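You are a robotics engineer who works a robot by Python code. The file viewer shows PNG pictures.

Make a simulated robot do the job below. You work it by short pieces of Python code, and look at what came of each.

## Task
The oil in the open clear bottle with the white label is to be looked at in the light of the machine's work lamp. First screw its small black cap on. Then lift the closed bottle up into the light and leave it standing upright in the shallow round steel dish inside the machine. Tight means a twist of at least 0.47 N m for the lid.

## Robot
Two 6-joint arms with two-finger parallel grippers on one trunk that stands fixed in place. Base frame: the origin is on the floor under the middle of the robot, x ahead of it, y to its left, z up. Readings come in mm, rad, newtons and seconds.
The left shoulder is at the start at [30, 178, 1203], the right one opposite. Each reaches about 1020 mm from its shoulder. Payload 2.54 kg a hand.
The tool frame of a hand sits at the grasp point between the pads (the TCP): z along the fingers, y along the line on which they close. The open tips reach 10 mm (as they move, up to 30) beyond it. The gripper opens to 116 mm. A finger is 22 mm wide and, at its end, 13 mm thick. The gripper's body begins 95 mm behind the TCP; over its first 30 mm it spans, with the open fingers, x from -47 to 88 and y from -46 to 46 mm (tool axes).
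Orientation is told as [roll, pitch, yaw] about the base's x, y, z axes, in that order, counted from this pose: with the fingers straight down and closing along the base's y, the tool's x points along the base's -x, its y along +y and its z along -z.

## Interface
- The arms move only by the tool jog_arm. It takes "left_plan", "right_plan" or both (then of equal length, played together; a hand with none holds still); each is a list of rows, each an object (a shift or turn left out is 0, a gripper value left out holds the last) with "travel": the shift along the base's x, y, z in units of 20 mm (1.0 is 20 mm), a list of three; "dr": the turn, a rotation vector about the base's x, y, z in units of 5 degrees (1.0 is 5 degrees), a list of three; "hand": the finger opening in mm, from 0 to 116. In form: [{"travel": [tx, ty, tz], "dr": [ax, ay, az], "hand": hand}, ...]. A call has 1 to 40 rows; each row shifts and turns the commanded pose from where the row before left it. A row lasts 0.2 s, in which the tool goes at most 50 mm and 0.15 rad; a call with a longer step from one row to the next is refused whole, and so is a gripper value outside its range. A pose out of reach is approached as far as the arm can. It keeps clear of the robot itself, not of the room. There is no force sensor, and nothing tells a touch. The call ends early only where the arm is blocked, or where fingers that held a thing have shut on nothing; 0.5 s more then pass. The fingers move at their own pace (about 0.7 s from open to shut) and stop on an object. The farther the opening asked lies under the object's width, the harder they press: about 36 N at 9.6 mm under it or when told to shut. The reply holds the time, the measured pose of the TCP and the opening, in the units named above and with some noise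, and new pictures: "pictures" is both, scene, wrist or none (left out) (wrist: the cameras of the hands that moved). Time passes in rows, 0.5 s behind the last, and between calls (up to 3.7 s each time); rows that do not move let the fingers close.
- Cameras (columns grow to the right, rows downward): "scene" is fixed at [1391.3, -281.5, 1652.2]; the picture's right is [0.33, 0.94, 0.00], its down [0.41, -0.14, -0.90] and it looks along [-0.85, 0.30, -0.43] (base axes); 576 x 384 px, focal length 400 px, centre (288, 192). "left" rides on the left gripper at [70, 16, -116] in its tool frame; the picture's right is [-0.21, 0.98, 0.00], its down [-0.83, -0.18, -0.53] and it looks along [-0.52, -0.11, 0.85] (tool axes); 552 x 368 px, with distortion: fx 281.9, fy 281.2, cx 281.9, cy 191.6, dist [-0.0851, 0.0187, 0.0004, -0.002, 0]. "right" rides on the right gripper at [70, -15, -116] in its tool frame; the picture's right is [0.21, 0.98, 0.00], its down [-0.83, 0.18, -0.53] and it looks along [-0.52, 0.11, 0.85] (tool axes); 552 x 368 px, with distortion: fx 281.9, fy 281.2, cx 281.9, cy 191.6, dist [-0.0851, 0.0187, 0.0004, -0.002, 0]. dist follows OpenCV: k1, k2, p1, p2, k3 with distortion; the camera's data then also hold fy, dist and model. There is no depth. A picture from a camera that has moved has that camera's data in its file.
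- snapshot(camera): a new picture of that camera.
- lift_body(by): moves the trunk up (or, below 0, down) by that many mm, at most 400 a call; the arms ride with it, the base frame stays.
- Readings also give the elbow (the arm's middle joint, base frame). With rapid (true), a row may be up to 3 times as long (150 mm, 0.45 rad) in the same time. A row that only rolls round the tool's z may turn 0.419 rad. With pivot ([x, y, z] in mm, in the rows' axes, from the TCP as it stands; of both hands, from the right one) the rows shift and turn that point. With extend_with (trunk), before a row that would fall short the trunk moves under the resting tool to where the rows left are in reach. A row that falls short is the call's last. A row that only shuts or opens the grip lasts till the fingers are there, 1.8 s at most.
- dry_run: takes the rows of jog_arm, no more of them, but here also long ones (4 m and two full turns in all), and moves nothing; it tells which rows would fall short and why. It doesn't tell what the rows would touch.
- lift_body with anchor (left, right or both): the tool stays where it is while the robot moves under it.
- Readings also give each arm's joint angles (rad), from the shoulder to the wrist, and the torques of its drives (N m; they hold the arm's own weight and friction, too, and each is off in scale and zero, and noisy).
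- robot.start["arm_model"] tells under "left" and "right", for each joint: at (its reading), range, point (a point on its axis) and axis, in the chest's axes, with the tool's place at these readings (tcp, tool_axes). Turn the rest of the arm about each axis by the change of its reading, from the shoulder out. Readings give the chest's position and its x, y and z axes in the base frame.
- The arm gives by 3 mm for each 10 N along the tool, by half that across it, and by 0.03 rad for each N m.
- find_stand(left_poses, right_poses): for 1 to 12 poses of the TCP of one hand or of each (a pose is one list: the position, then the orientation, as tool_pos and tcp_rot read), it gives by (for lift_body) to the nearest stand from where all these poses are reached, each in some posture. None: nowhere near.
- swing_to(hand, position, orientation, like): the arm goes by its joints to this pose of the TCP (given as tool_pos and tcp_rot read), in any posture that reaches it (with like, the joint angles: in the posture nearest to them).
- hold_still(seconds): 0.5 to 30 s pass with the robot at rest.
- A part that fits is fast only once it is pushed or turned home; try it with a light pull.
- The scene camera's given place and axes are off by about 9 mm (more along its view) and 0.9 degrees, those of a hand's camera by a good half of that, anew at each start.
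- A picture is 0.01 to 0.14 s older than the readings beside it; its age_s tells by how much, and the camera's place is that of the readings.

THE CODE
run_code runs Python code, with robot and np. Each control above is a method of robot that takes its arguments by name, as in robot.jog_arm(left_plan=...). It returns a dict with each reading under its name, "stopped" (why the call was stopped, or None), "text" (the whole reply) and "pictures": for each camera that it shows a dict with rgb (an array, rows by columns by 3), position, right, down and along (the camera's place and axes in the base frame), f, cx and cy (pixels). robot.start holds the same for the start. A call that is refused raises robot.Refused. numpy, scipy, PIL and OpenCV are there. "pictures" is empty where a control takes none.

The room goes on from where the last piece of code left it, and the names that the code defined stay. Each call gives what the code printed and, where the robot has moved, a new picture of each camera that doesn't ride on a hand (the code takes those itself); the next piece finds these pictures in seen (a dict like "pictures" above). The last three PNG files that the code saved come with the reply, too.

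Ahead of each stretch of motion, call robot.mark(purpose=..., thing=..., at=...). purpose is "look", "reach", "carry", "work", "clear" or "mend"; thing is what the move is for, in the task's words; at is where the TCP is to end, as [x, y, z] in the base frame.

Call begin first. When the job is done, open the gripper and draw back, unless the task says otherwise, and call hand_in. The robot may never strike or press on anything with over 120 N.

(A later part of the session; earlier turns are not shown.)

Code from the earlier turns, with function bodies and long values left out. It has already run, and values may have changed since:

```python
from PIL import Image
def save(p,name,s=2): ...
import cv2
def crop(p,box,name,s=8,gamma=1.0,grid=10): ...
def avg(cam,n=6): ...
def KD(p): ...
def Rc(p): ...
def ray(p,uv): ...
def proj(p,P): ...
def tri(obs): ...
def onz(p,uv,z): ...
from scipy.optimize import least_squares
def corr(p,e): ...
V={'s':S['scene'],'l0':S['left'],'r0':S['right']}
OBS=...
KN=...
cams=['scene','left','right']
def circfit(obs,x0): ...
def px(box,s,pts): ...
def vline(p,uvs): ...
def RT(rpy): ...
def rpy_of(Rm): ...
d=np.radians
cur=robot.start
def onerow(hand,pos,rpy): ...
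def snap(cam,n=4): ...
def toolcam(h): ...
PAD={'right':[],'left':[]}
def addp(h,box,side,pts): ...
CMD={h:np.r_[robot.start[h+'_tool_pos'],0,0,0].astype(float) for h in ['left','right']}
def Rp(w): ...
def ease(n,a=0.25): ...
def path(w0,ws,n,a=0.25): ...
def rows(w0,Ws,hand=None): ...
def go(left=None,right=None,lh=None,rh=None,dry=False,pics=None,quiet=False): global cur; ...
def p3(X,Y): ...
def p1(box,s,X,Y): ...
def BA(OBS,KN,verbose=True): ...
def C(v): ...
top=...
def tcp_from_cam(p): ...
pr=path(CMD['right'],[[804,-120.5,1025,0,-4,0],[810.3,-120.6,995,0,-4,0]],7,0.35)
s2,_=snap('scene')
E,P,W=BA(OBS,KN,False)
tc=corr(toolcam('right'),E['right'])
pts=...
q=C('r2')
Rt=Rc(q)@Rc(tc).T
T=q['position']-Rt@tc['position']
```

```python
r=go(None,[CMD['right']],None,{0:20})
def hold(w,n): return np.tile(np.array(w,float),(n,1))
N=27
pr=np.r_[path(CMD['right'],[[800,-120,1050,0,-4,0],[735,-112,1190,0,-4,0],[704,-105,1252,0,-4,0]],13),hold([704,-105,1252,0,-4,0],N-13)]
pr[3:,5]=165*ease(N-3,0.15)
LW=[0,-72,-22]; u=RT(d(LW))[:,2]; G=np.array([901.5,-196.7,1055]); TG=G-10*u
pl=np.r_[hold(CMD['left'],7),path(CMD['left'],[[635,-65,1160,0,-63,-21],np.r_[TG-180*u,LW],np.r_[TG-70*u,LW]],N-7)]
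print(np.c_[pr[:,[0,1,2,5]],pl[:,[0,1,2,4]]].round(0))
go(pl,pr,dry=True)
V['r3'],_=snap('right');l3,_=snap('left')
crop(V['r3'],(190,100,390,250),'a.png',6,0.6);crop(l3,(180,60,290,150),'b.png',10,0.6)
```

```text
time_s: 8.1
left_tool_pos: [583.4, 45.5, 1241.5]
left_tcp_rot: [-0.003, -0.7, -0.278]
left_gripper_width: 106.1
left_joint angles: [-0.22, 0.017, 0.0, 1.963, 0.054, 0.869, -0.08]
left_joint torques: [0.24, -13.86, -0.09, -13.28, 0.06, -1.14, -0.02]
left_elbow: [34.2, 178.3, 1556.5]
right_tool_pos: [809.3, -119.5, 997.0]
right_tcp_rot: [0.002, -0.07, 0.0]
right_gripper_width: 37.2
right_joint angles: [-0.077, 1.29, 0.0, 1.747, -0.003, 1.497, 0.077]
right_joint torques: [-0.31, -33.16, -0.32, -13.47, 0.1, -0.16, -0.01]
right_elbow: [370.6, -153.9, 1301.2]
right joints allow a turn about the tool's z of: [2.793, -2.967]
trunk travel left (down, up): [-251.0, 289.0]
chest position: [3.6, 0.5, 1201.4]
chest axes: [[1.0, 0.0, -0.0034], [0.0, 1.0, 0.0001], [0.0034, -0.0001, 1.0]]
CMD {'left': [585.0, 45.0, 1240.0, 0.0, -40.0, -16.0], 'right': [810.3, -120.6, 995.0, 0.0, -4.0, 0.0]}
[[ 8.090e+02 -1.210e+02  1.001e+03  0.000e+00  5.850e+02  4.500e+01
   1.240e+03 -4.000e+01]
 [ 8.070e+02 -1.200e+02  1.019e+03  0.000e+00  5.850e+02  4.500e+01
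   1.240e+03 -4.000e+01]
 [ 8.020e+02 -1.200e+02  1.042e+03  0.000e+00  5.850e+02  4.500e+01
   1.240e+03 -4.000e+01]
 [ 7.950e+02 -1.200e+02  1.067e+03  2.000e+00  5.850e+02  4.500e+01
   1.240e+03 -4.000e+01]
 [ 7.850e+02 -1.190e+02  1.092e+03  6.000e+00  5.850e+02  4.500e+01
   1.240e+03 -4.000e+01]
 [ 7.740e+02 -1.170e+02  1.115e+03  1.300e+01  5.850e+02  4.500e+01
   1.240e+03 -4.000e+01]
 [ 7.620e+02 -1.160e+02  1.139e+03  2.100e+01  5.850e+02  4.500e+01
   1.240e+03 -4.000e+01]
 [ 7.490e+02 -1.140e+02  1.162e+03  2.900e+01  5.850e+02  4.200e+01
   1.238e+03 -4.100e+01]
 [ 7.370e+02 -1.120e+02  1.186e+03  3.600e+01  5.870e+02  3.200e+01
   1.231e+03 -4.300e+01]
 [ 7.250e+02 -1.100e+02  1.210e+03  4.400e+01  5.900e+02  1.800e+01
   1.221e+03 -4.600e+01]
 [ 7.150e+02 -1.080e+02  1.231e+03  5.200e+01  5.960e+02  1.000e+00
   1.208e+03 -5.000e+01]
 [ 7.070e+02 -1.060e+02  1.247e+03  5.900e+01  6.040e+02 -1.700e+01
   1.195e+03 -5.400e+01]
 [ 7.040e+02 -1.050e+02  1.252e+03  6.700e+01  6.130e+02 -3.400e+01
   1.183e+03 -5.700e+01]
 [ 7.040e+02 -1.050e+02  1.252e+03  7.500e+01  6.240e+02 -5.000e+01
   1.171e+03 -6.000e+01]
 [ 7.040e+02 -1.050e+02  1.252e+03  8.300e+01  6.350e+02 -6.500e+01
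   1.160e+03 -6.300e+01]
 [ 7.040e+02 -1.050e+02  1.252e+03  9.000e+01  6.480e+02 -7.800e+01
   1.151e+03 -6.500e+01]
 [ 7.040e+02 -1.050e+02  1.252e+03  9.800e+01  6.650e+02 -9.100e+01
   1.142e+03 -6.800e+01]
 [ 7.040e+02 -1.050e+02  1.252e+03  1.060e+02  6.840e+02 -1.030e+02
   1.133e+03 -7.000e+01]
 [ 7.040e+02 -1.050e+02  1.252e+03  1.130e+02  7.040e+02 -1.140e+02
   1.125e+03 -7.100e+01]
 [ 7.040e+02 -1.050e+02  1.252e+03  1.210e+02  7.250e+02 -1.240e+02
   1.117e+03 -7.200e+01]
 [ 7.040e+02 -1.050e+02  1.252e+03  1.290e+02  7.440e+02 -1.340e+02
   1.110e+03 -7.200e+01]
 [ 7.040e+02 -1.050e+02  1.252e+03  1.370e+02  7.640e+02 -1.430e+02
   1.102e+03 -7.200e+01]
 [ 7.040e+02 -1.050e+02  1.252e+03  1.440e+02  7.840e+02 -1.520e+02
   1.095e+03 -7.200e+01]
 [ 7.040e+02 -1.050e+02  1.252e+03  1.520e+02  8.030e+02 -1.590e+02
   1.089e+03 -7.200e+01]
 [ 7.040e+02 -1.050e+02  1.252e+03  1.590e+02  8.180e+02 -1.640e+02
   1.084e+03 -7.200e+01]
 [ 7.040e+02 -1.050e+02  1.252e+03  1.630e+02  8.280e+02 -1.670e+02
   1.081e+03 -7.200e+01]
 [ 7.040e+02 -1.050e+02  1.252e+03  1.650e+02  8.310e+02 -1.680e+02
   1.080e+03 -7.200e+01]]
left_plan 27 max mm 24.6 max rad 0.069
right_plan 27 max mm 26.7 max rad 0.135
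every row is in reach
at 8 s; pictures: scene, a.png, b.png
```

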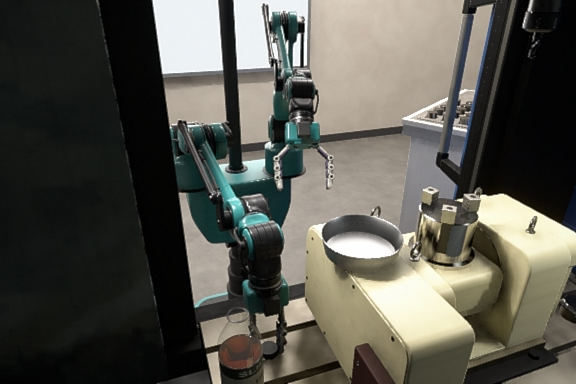

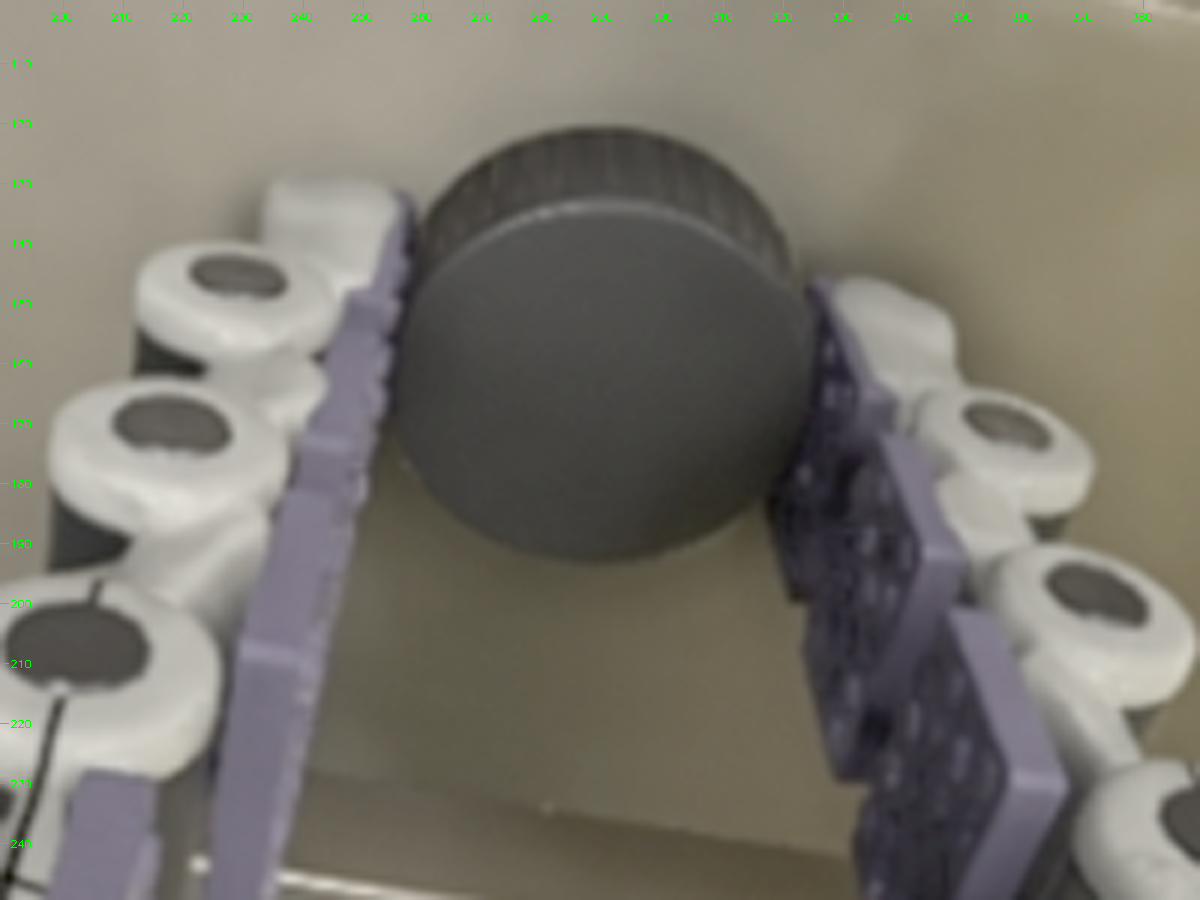

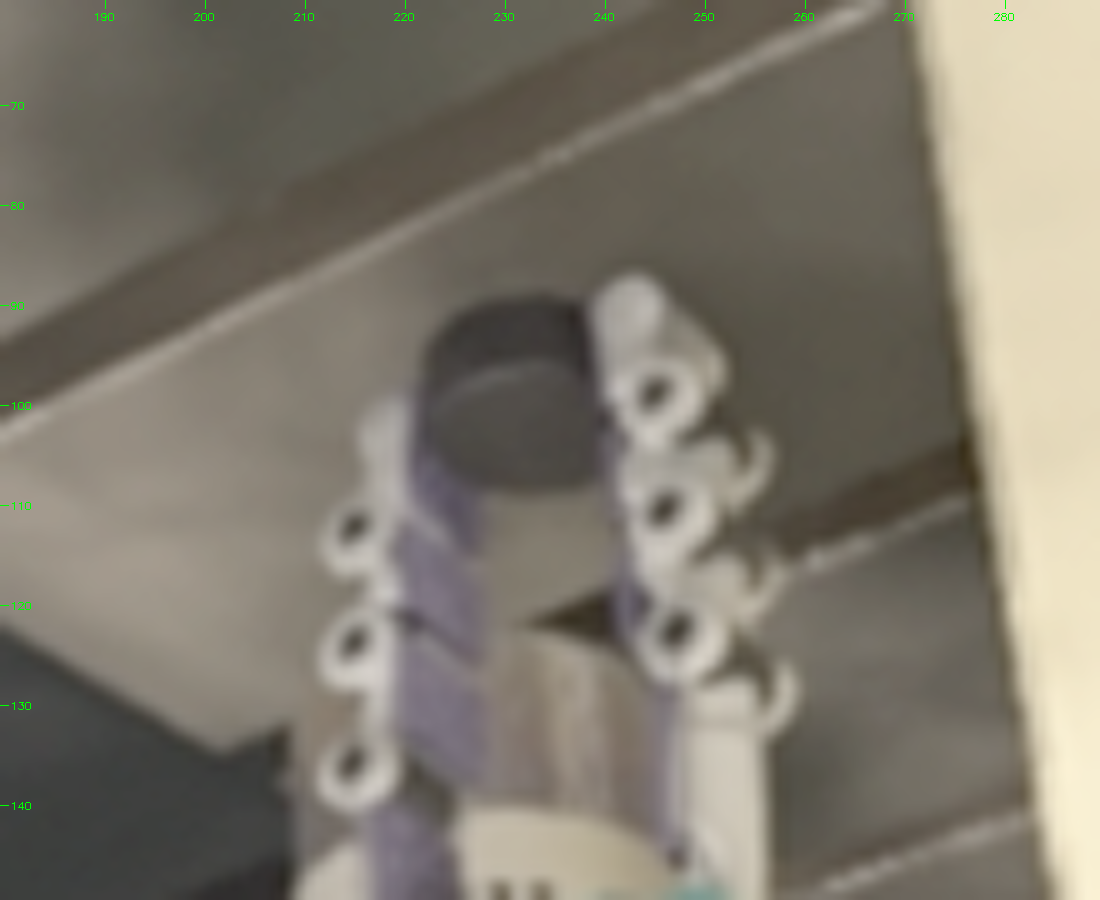

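```python
np.set_printoptions(suppress=True,linewidth=160)
robot.mark(purpose='reach',thing='open clear bottle with the white label (left hand), while the right hand lifts the cap',at=TG.round().tolist())
r=go(pl,pr)
V['r4'],_=snap('right');V['l4'],_=snap('left');s4,_=snap('scene')
crop(V['r4'],(0,0,552,368),'a.png',3,0.7,20);crop(V['l4'],(0,0,552,368),'b.png',3,0.7,20);crop(s4,(120,60,420,384),'c.png',4,0.7,20)
```

```text
time_s: 14.8
left_tool_pos: [830.0, -169.3, 1081.8]
left_tcp_rot: [0.01, -1.25, -0.392]
left_gripper_width: 106.1
left_joint angles: [-0.421, 1.018, 0.0, 2.339, -0.117, 0.318, 0.12]
left_joint torques: [0.57, -30.46, -0.14, -11.79, -0.01, -1.74, -0.05]
left_elbow: [303.9, 54.3, 1388.0]
right_tool_pos: [704.2, -105.7, 1252.7]
right_tcp_rot: [-0.001, -0.074, 2.883]
right_gripper_width: 37.2
right_joint angles: [-0.101, 0.866, 0.0, 1.358, 0.026, 1.635, -2.782]
right_joint torques: [-0.39, -29.23, -0.21, -12.78, 0.03, 0.09, 0.06]
right_elbow: [297.3, -152.6, 1431.3]
left joints allow a turn about the tool's z of: [3.142, -2.793]
right joints allow a turn about the tool's z of: [5.76, -0.175]
trunk travel left (down, up): [-251.0, 289.0]
chest position: [5.0, -0.2, 1202.2]
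chest axes: [[1.0, 0.0, -0.0041], [0.0, 1.0, 0.0007], [0.0041, -0.0007, 1.0]]
CMD {'left': [831.0, -168.2, 1079.7, 0.0, -72.0, -22.0], 'right': [704.0, -105.0, 1252.0, 0.0, -4.0, 165.0]}
at 15 s; pictures: scene, a.png, b.png, c.png
```

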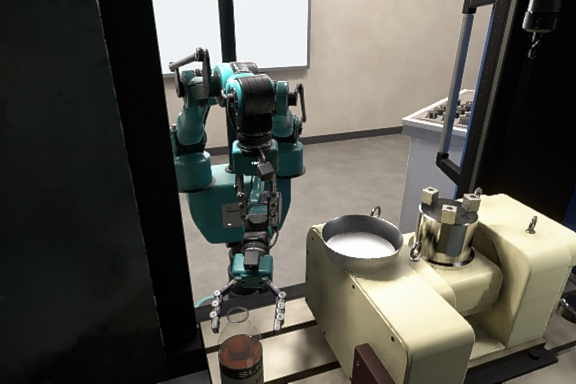

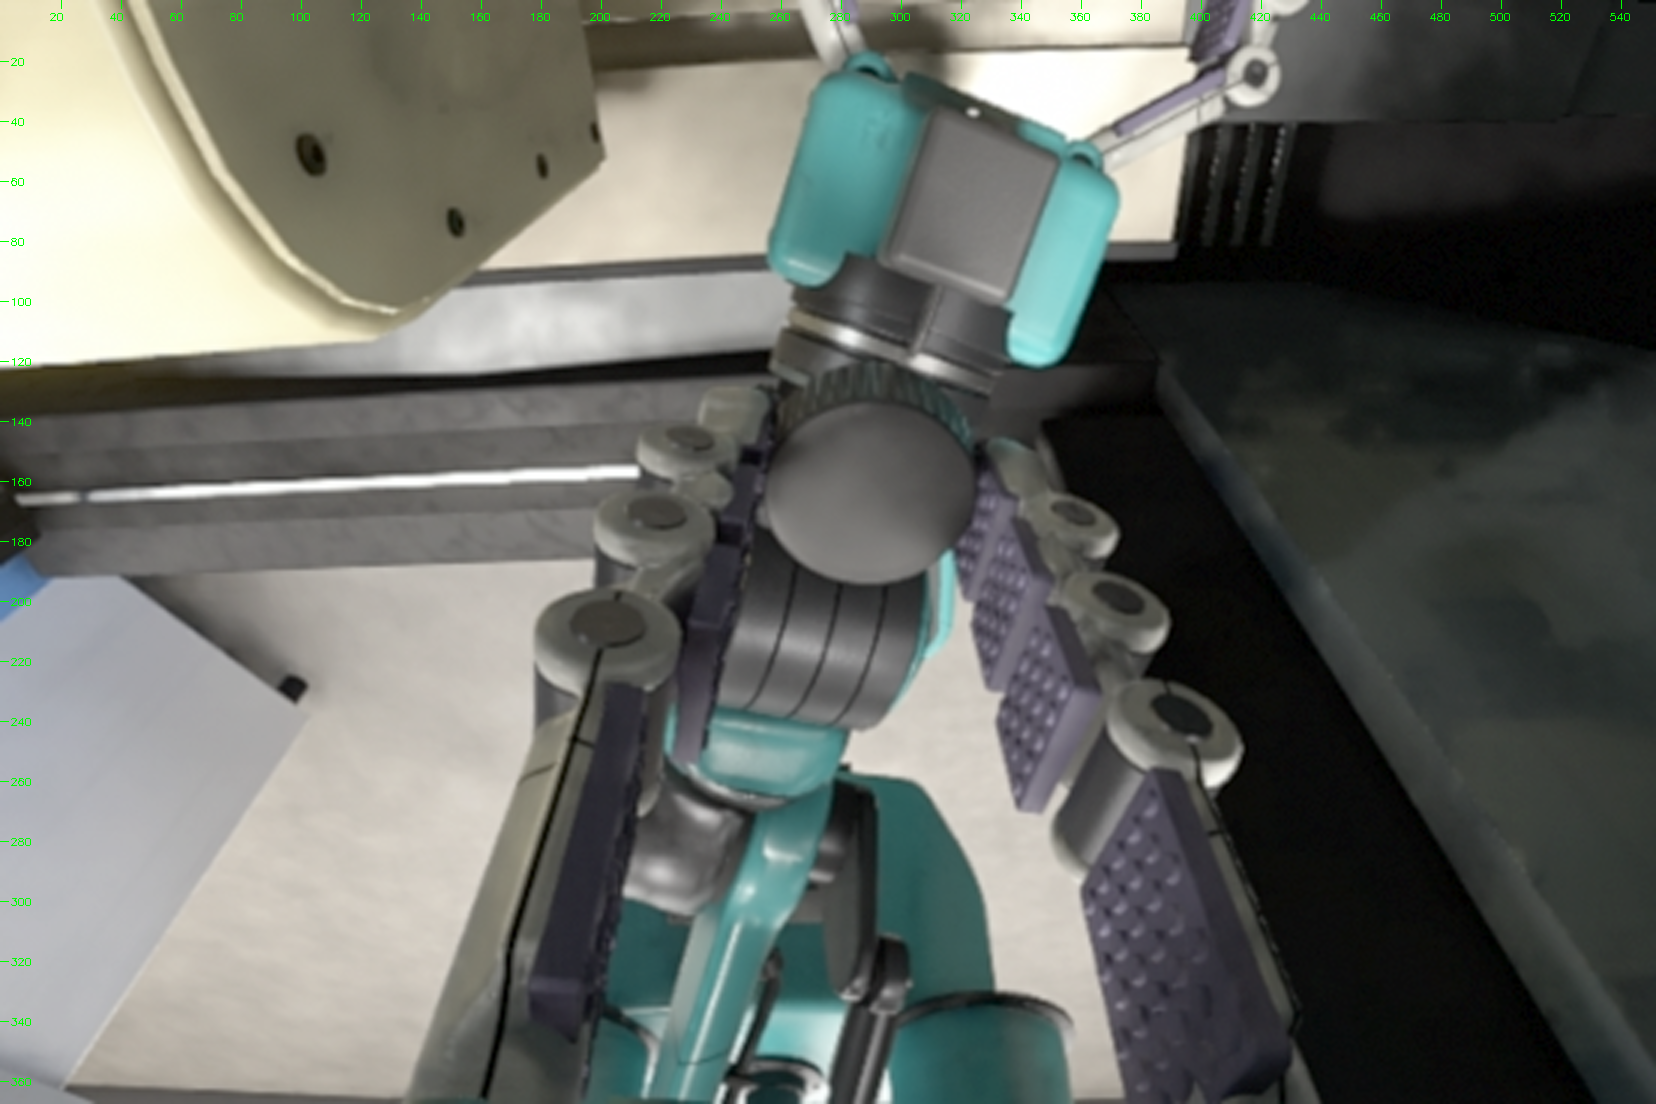

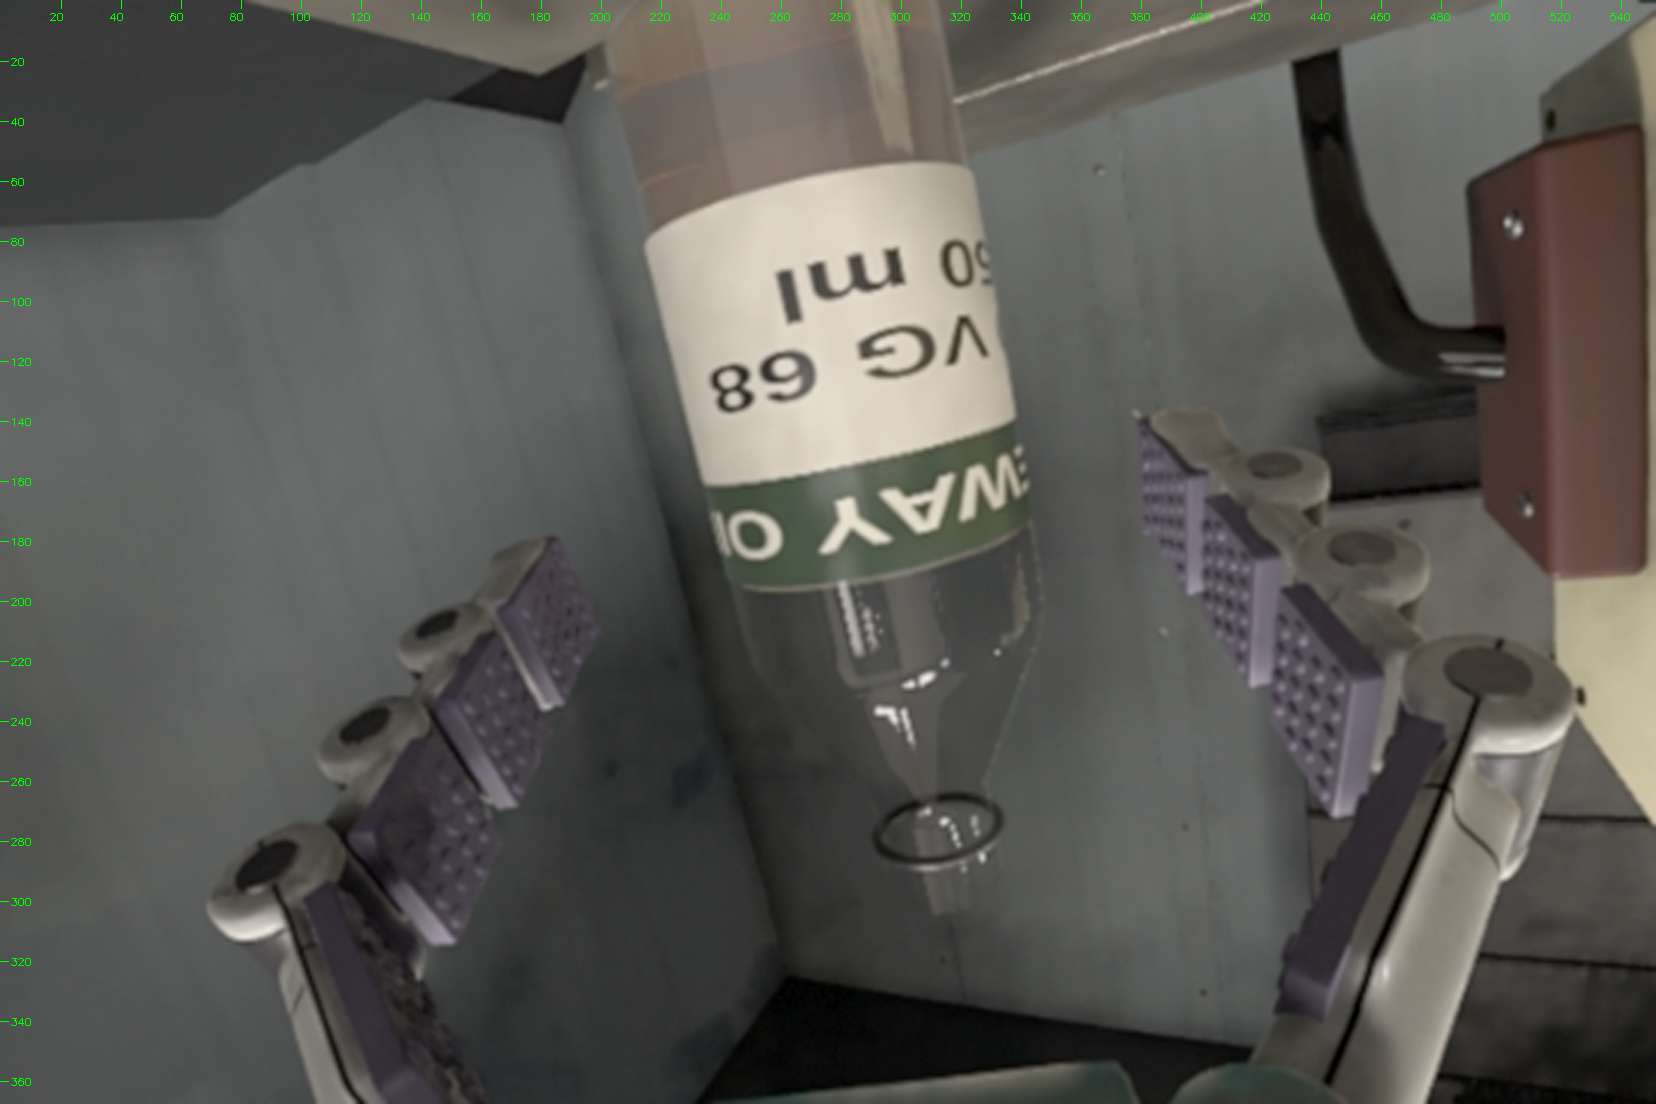

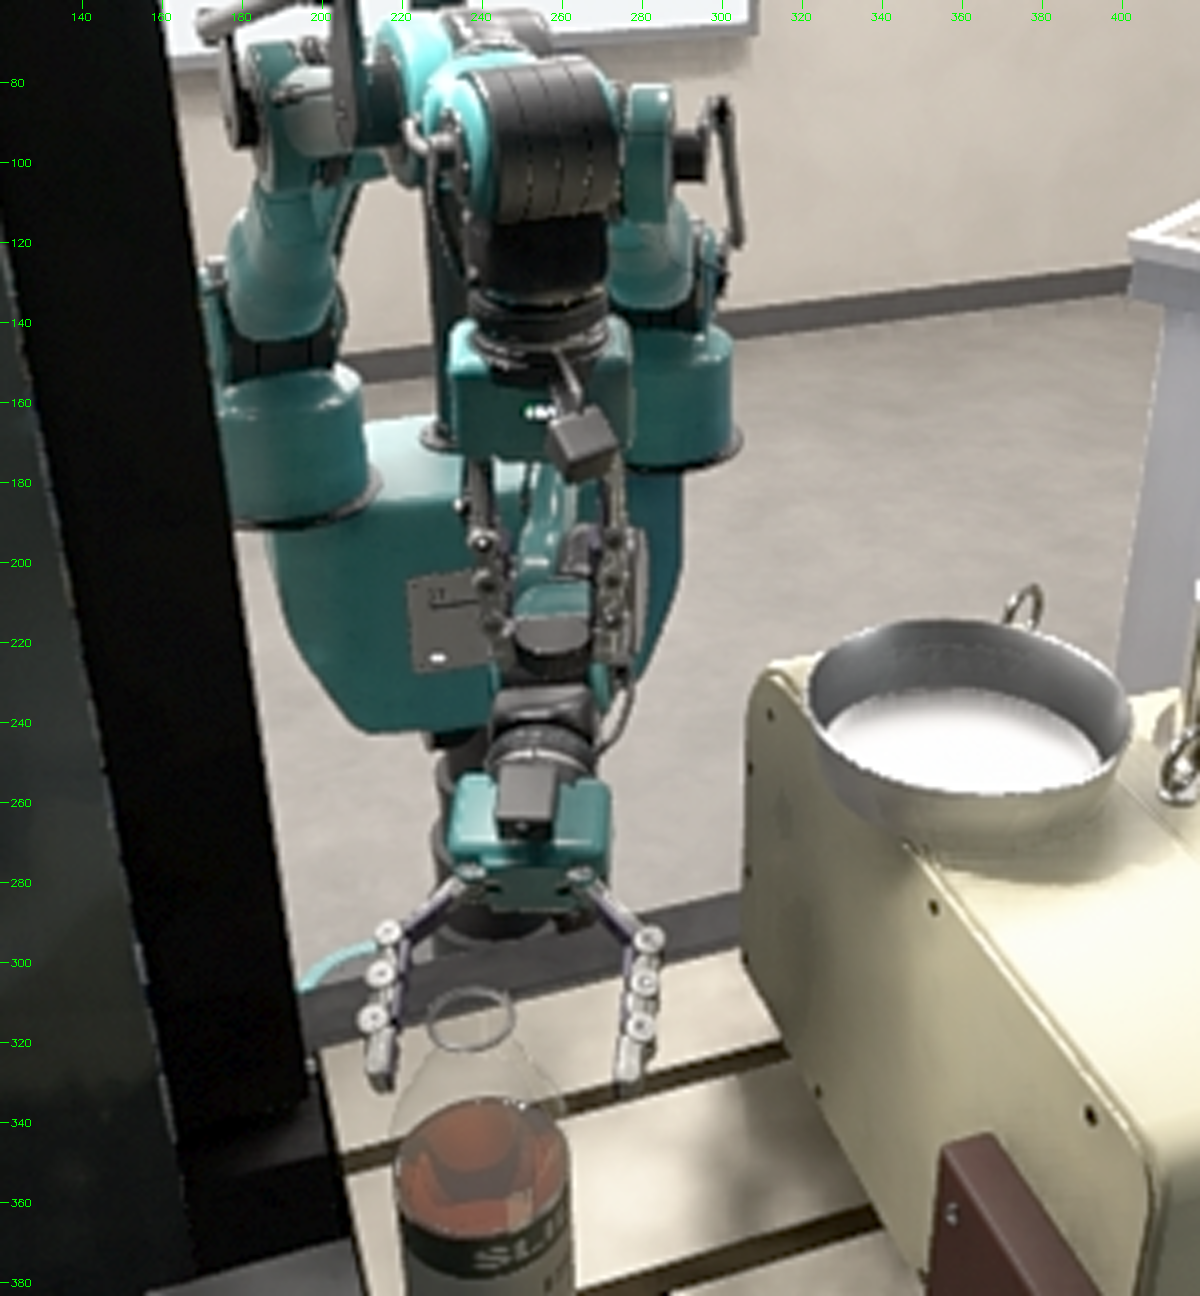

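```python
def snapf(cam,n=12):
    ps=[robot.snapshot(camera=cam)['pictures'][cam] for _ in range(n)]
    p=dict(ps[0]); p['rgb']=np.mean([q['rgb'] for q in ps],0);p['cam']=cam; return p
def enh(p,box,name,s,lo=None,hi=None,grid=10,marks=None):
    x0,y0,x1,y1=box; a=np.asarray(p['rgb'],float); b=a[y0:y1,x0:x1]
    lo=np.percentile(b,2) if lo is None else lo; hi=np.percentile(b,97) if hi is None else hi
    q=dict(p);q['rgb']=np.clip((a-lo)/(hi-lo),0,1)*255
    im=crop(q,box,name,s,1,grid)
    if marks is not None:
        for u_,v_ in marks: cv2.circle(im,(int((u_-x0+.5)*s),int((v_-y0+.5)*s)),1,(255,0,0),-1)
        Image.fromarray(im).save(name)
V['l4']=snapf('left');s4=snapf('scene')
enh(V['l4'],(240,190,370,320),'a.png',8)
enh(s4,(210,285,270,345),'b.png',16)
enh(s4,(225,190,290,240),'c.png',16)
```

```text
at 15 s; pictures: a.png, b.png, c.png
```

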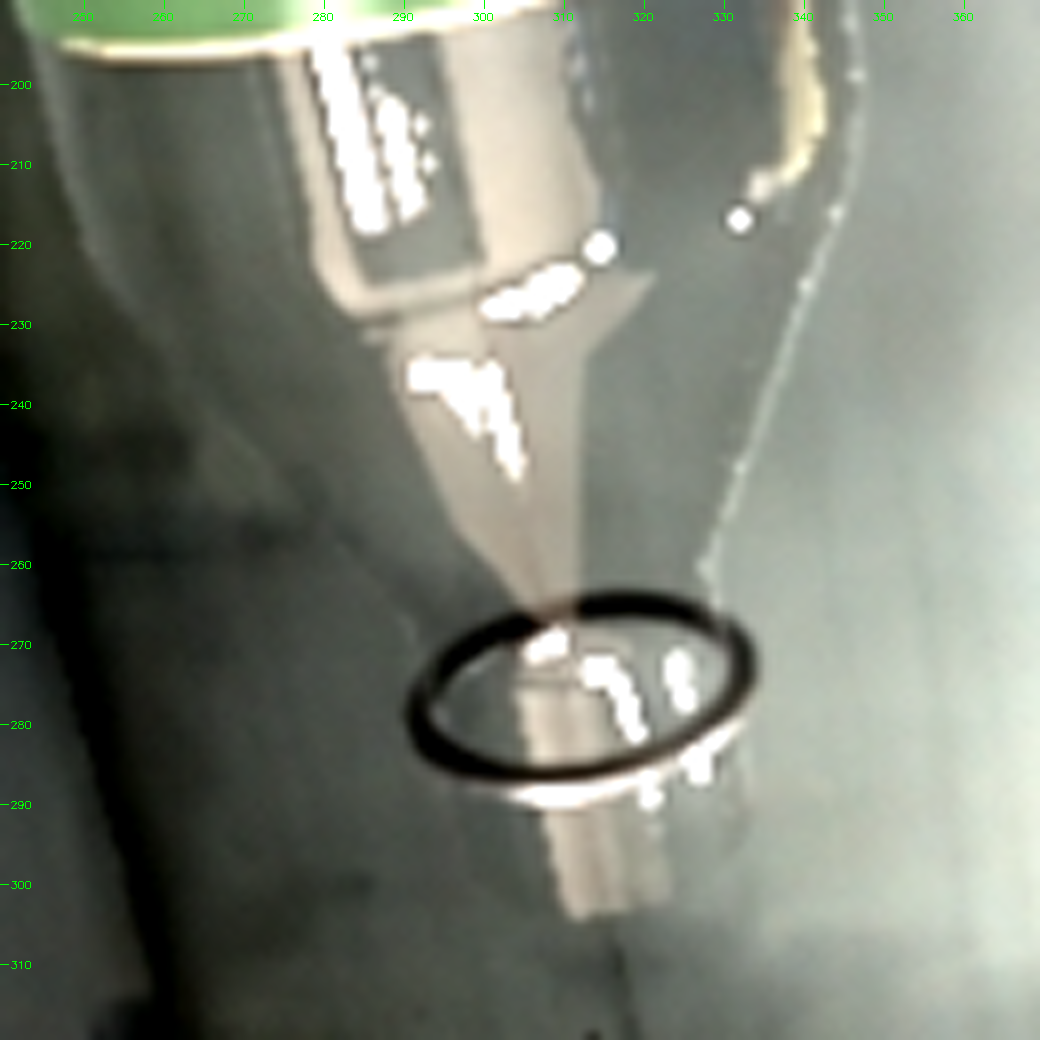

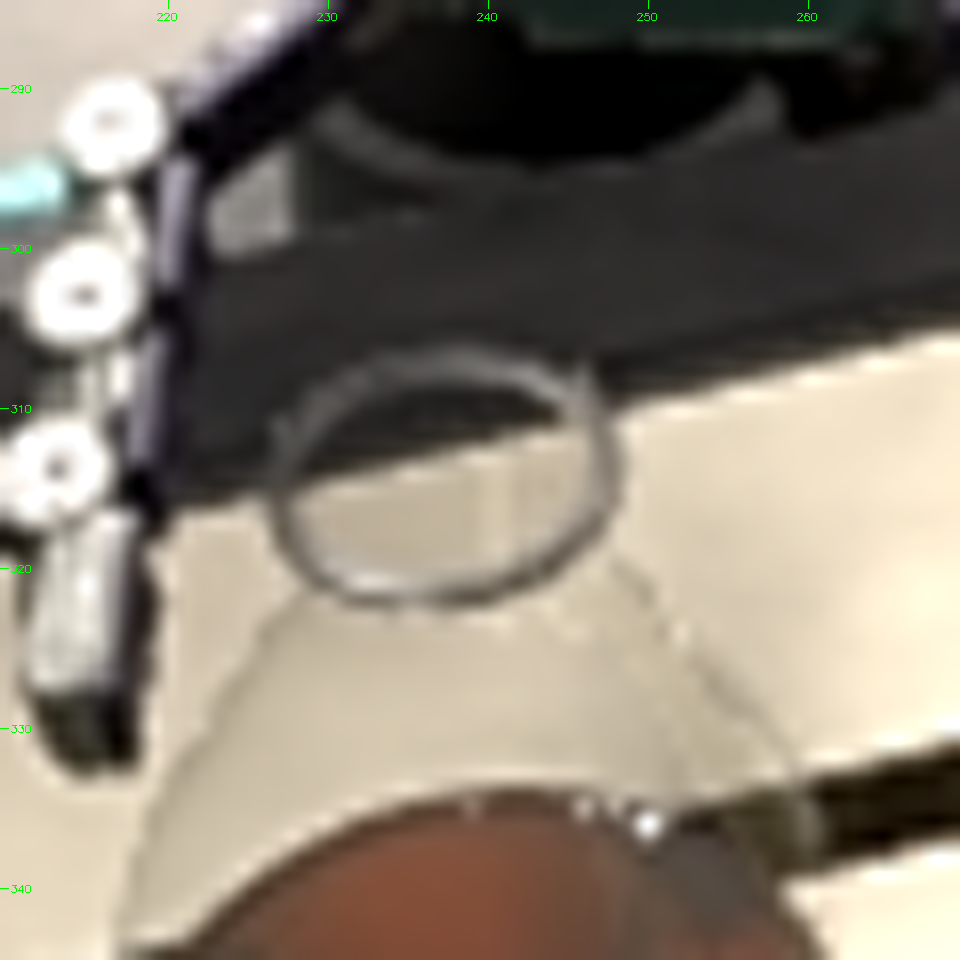

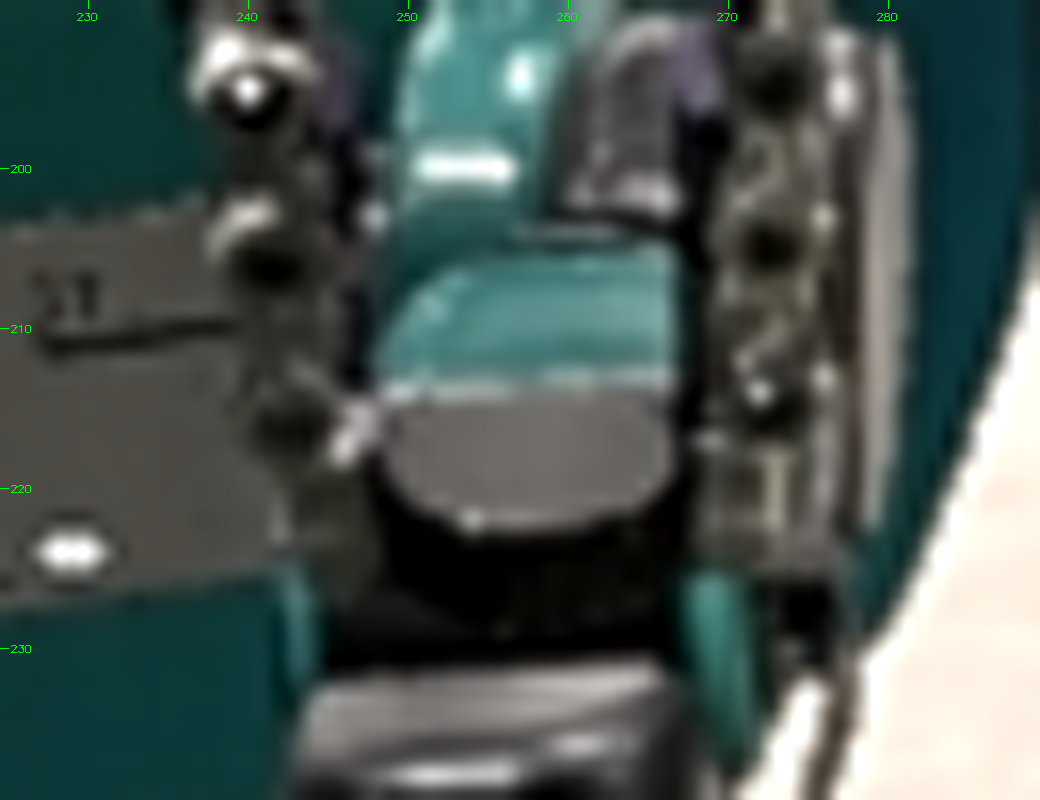

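```python
OBS['mouth']['l4']=p1((240,190),8,582,693)
OBS['sc1']['r4']=p3(311,155);OBS['sc2']['r4']=p3(456,221);OBS['sc3']['r4']=p3(542,166);OBS['sc5']['r4']=p3(594,132)
OBS['lhub']={'r4':p3(1254,73),'s':p1((210,285),16,113,120)}
OBS['rh1']={'r4':p3(607,623),'s':p1((225,190),16,775,82)}
OBS['rh2']={'r4':p3(657,513),'s':p1((225,190),16,770,246)}
OBS['rh3']={'r4':p3(1119,598),'s':p1((225,190),16,268,268)}
OBS['rh4']={'r4':p3(1074,513),'s':p1((225,190),16,288,425)}
E,P,W=BA(OBS,KN)
def onaxis(p,uv,c,r):
    o,dd=ray(p,uv); a=dd[:2]@dd[:2]; b=(o[:2]-c)@dd[:2]; cc=(o[:2]-c)@(o[:2]-c)-r*r
    t=(-b-np.sqrt(b*b-a*cc))/a; return o+t*dd
def sil(p,uv,c):
    o,dd=ray(p,uv); t=-(o[:2]-c)@dd[:2]/(dd[:2]@dd[:2]); q=o+t*dd; n=np.array([-dd[1],dd[0]]);n/=np.linalg.norm(n)
    return round((q[:2]-c)@n,1),round(q[2],1)
c=P['mouth'][:2];l=C('l4')
print('sil',[sil(l,p3(*q),c) for q in [(644,243),(972,172),(705,485),(1017,420),(733,585),(1032,520)]])
print('neck',[sil(l,p1((240,190),8,*q),c) for q in [(752,830),(445,850),(406,715),(759,668),(710,575),(410,620)]])
print('top',onaxis(l,p1((240,190),8,615,915),c,16),'collar top',onaxis(l,p1((240,190),8,595,805),c,18.5),'collar bottom',onaxis(l,p1((240,190),8,590,780),c,18.5))
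```

```text
pads [  9.6 -14.  -20.  -37.4 -44.  -61.4  10.6  58.4  59.1  59.7] rms 0.6
scene [  0.9   3.7 -13.6] [-0.95  0.19 -0.03]
left [ 0.1 -0.9 -6.3] [-0.08 -0.26  0.13]
right [-4.2  2.2  1.8] [-0.28  0.24  0.34]
cap [ 810.1 -120.5  976.7] [0.7 0.5 1.3] 0.3
mouth [ 899.7 -197.2 1174.3] [1.1 0.7 1.2] 0.2
liq [ 899.3 -197.  1087.6] [1.2 0.9 1.5] 0.2
jaw1 [ 806.1  234.5 1294.9] [1.3 1.  1.3] 0.2
jaw2 [ 884.1  218.  1294.6] [1.3 1.  1.3] 0.1
jaw3 [ 859.7  294.  1294.7] [1.3 1.1 1.4] 0.1
h1 [ 776.1  184.9 1166. ] [2.1 1.  1.4] 0.4
h2 [ 750.7  232.9 1108.9] [2.2 1.3 1.8] 0.2
h3 [ 751.1  265.  1119.4] [3.4 2.1 4.4] 0.1
sc1 [ 759.6   -5.8 1198.2] [0.6 0.8 1.4] 0.3
sc2 [ 735.1   -5.7 1147.6] [0.7 0.8 1.5] 0.1
sc3 [ 735.    -5.7 1078.1] [0.7 0.8 1.7] 0.1
sc4 [1060.1   -5.8 1213.4] [1.5 1.3 1.7] 0.1
tcorner [ 672.3 -247.2  962.2] [0.9 1.  1.4] 0.8
eye1 [ 780.3  127.2 1245. ] [1.3 0.9 1.4] 0.8
eye2 [ 920.3  127.1 1244.6] [1.4 1.1 1.4] 0.2
label [665.4 263.6 805.5] [3.3 2.7 7.9] 0.1
sl1 [ 752.3 -247.4  961.8] [0.8 1.  1.7] 0.6
sl2 [ 771.1 -247.   962. ] [0.8 1.  1.7] 0.6
sc5 [ 735.5   -5.7 1013.5] [0.6 0.9 1.5] 0.1
sc6 [ 840.5   -5.7 1011.7] [0.9 0.9 1.3] 0.0
hub0 [ 773.  -161.6 1062.3] [1.1 0.7 1.7] 0.0
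hub1 [ 771.3 -162.3 1086.6] [1.2 0.7 1.7] 0.0
hub2 [ 769.9 -162.9 1110.3] [1.5 0.9 1.7] 0.1
hub3 [ 773.   -78.1 1062.8] [0.8 0.6 1.2] 0.1
hub4 [ 771.2  -77.8 1087.1] [0.8 0.6 1.2] 0.0
hub5 [ 769.6  -77.2 1110.9] [0.8 0.7 1.1] 0.1
hubb0 [ 798.1 -162.1  992. ] [1.3 0.8 2.2] 0.0
hubb1 [ 796.1 -162.6 1016.5] [1.6 0.9 2.3] 0.1
hubb2 [ 794.3 -163.  1040.3] [2.2 1.1 2.4] 0.0
hubb3 [798.6 -78.9 991.6] [0.8 0.7 1.4] 0.1
hubb4 [ 796.7  -78.7 1015.9] [0.8 0.7 1.3] 0.0
hubb5 [ 795.1  -78.1 1039.6] [0.8 0.8 1.2] 0.1
lhub [ 756.2 -211.3 1110. ] [0.8 0.8 1.7] 0.1
rh1 [ 726.6  -78.9 1295.8] [2.1 1.1 2.4] 0.0
rh2 [ 724.8  -79.2 1271.8] [1.5 0.8 2.2] 0.1
rh3 [ 707.8 -140.  1270.7] [1.5 0.7 1.8] 0.0
rh4 [ 707.  -138.7 1247.4] [1.3 0.7 1.9] 0.1
sil [(np.float64(-39.1), np.float64(1008.6)), (np.float64(39.0), np.float64(1009.2)), (np.float64(-38.9), np.float64(1066.2)), (np.float64(39.2), np.float64(1066.6)), (np.float64(-38.3), np.float64(1092.0)), (np.float64(38.7), np.float64(1091.4))]
neck [(np.float64(14.7), np.float64(1194.1)), (np.float64(-17.9), np.float64(1188.8)), (np.float64(-18.6), np.float64(1171.9)), (np.float64(18.5), np.float64(1174.6)), (np.float64(15.3), np.float64(1163.2)), (np.float64(-16.0), np.float64(1161.4))]
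top [ 884.76783917 -191.32814795 1190.304561  ] collar top [ 882.63397502 -189.94123694 1175.67574604] collar bottom [ 882.64134459 -189.92389887 1172.8238555 ]
at 15 s; pictures: none, as the robot has not moved
```

```python
def tcp_fit(v):
    q=C(v); t=corr(toolcam(q['cam']),E[q['cam']]); Rt=Rc(q)@Rc(t).T
    return q['position']-Rt@t['position'],Rt
print(tcp_fit('l4')[0]-CMD['left'][:3],tcp_fit('r4')[0]-CMD['right'][:3],np.degrees(rpy_of(tcp_fit('l4')[1])))
off=0.5*(tcp_fit('l4')[0]+np.array(cur['left_tool_pos']))-CMD['left'][:3]
G=np.array([899.6,-197.1,1056]); TG=G-10*u-off; print(TG)
robot.mark(purpose='reach',thing='open clear bottle with the white label',at=TG.round().tolist())
pl=path(CMD['left'],[np.r_[TG,LW]],7,0.35); pl=np.r_[pl,pl[-1:],pl[-1:]]
go(pl,None,{8:62},dry=True)
r=go(pl,None,{8:62})
V['l5']=snapf('left',6);s5=snapf('scene',6)
crop(V['l5'],(0,0,552,368),'a.png',3,0.7,20);crop(s5,(180,240,320,384),'b.png',7,0.7)
```

```text
[ 1.08805681 -1.86836841 -0.16008236] [ 0.14922061 -0.91084433 -0.46201499] [  0.5714994  -71.70392699 -22.51593344]
[ 890.71575926 -192.05221371 1058.1308909 ]
left_plan 9 max mm 13.0 max rad 0.0
every row is in reach
time_s: 17.3
left_tool_pos: [890.2, -192.2, 1059.1]
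left_tcp_rot: [0.008, -1.257, -0.392]
left_gripper_width: 74.5
left_joint angles: [-0.415, 1.213, 0.0, 2.183, -0.101, 0.311, 0.103]
left_joint torques: [1.63, -34.37, -0.13, -12.87, -0.16, -1.88, -0.11]
left_elbow: [333.4, 45.2, 1329.6]
right_tool_pos: [704.1, -106.0, 1252.7]
right_tcp_rot: [-0.001, -0.074, 2.883]
right_gripper_width: 37.2
right_joint angles: [-0.101, 0.866, 0.0, 1.358, 0.026, 1.635, -2.78]
right_joint torques: [-0.02, -28.21, -0.31, -13.58, 0.06, 0.1, 0.0]
right_elbow: [297.3, -152.6, 1431.3]
left joints allow a turn about the tool's z of: [3.142, -2.967]
trunk travel left (down, up): [-251.0, 289.0]
chest position: [5.1, -0.5, 1202.2]
chest axes: [[1.0, -0.0001, -0.0042], [0.0001, 1.0, 0.0009], [0.0042, -0.0009, 1.0]]
CMD {'left': [890.7, -192.1, 1058.1, 0.0, -72.0, -22.0], 'right': [704.0, -105.0, 1252.0, 0.0, -4.0, 165.0]}
at 17 s; pictures: scene, a.png, b.png
```

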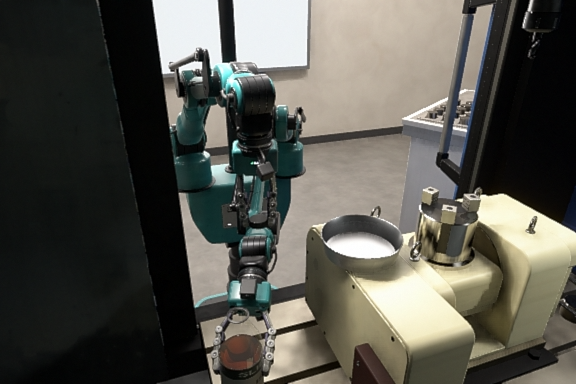

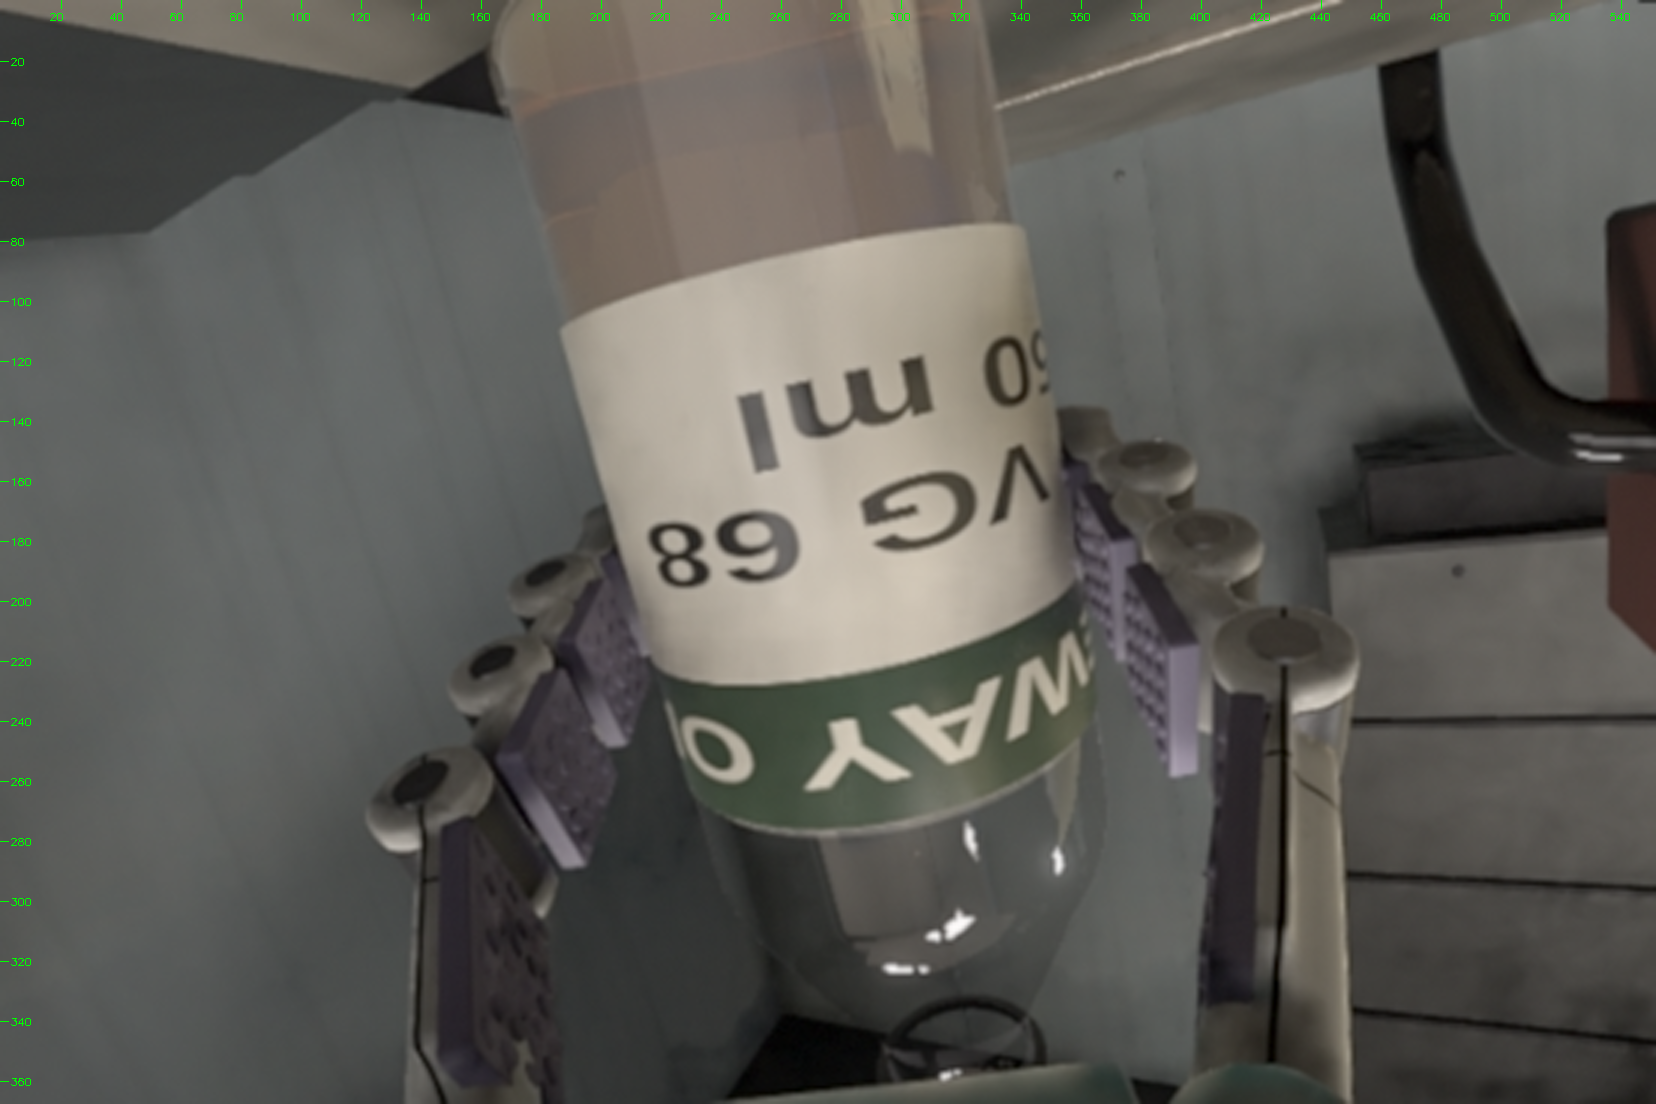

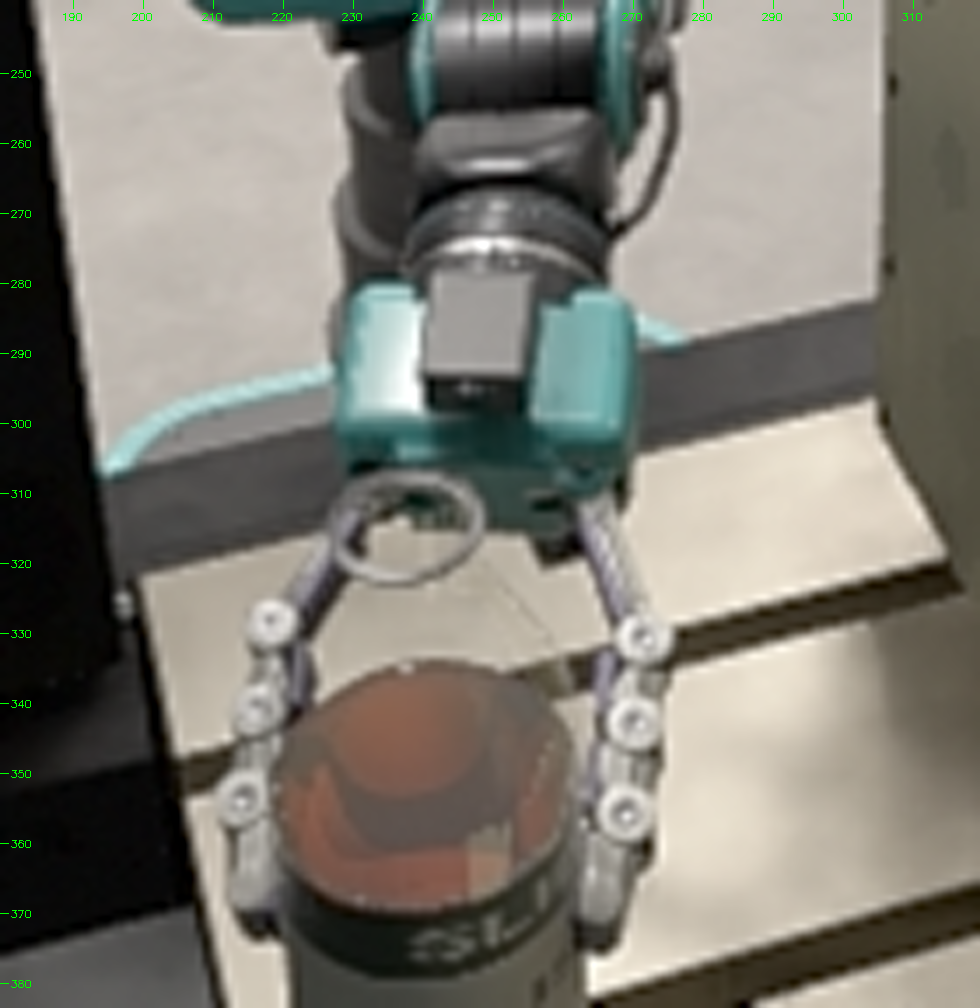

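```python
w=CMD['left'].copy(); dl=np.array([713-899.6,-105+197.1,0,0,0,0]); up=np.array([0,0,1.,0,0,0])
robot.mark(purpose='carry',thing='open bottle, to where the cap can be screwed on',at=(w+dl)[:3].round().tolist())
pl=path(w,[w+0.03*dl+11*up,w+0.5*dl+14*up,w+0.97*dl+10*up,w+dl-0.5*up],17,0.35)
print(pl[:,:3].round(1))
go(pl,None,dry=True)
r=go(pl,None)
V['l6']=snapf('left',6);s6=snapf('scene',8);V['r6']=snapf('right',8)
crop(V['l6'],(0,0,552,368),'a.png',2,0.7,20);crop(s6,(205,190,320,345),'b.png',7,0.7);crop(V['r6'],(200,40,380,220),'c.png',6,0.7)
```

```text
[[ 889.8 -191.6 1060.6]
 [ 887.  -190.2 1067.5]
 [ 880.9 -187.2 1069.6]
 [ 870.9 -182.3 1070.5]
 [ 857.  -175.4 1071.2]
 [ 840.3 -167.2 1071.7]
 [ 822.7 -158.5 1072. ]
 [ 805.6 -150.  1072.1]
 [ 789.5 -142.1 1072.1]
 [ 772.4 -133.7 1072. ]
 [ 754.9 -125.  1071.6]
 [ 738.3 -116.8 1070.9]
 [ 724.3 -109.9 1069.9]
 [ 714.2 -104.9 1068.8]
 [ 708.  -101.9 1066.7]
 [ 705.  -100.4 1060. ]
 [ 704.1 -100.  1057.6]]
left_plan 17 max mm 19.6 max rad 0.0
every row is in reach
time_s: 21.2
left_tool_pos: [702.7, -99.4, 1060.6]
left_tcp_rot: [0.01, -1.254, -0.395]
left_gripper_width: 74.5
left_joint angles: [-0.398, 0.838, 0.0, 2.738, -0.049, 0.312, 0.047]
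left_joint torques: [0.65, -25.57, -0.19, -8.58, -0.02, -3.05, -0.05]
left_elbow: [272.4, 76.4, 1441.1]
right_tool_pos: [704.3, -105.4, 1252.8]
right_tcp_rot: [-0.001, -0.074, 2.883]
right_gripper_width: 37.2
right_joint angles: [-0.101, 0.866, 0.0, 1.358, 0.026, 1.635, -2.78]
right_joint torques: [-0.2, -29.13, -0.25, -13.06, 0.08, 0.11, -0.04]
right_elbow: [297.3, -152.6, 1431.3]
left joints allow a turn about the tool's z of: [2.967, -2.967]
trunk travel left (down, up): [-251.0, 289.0]
chest position: [5.2, -0.1, 1202.2]
chest axes: [[1.0, 0.0, -0.0043], [0.0, 1.0, 0.0006], [0.0043, -0.0006, 1.0]]
CMD {'left': [704.1, -100.0, 1057.6, 0.0, -72.0, -22.0], 'right': [704.0, -105.0, 1252.0, 0.0, -4.0, 165.0]}
at 21 s; pictures: scene, a.png, b.png, c.png
```

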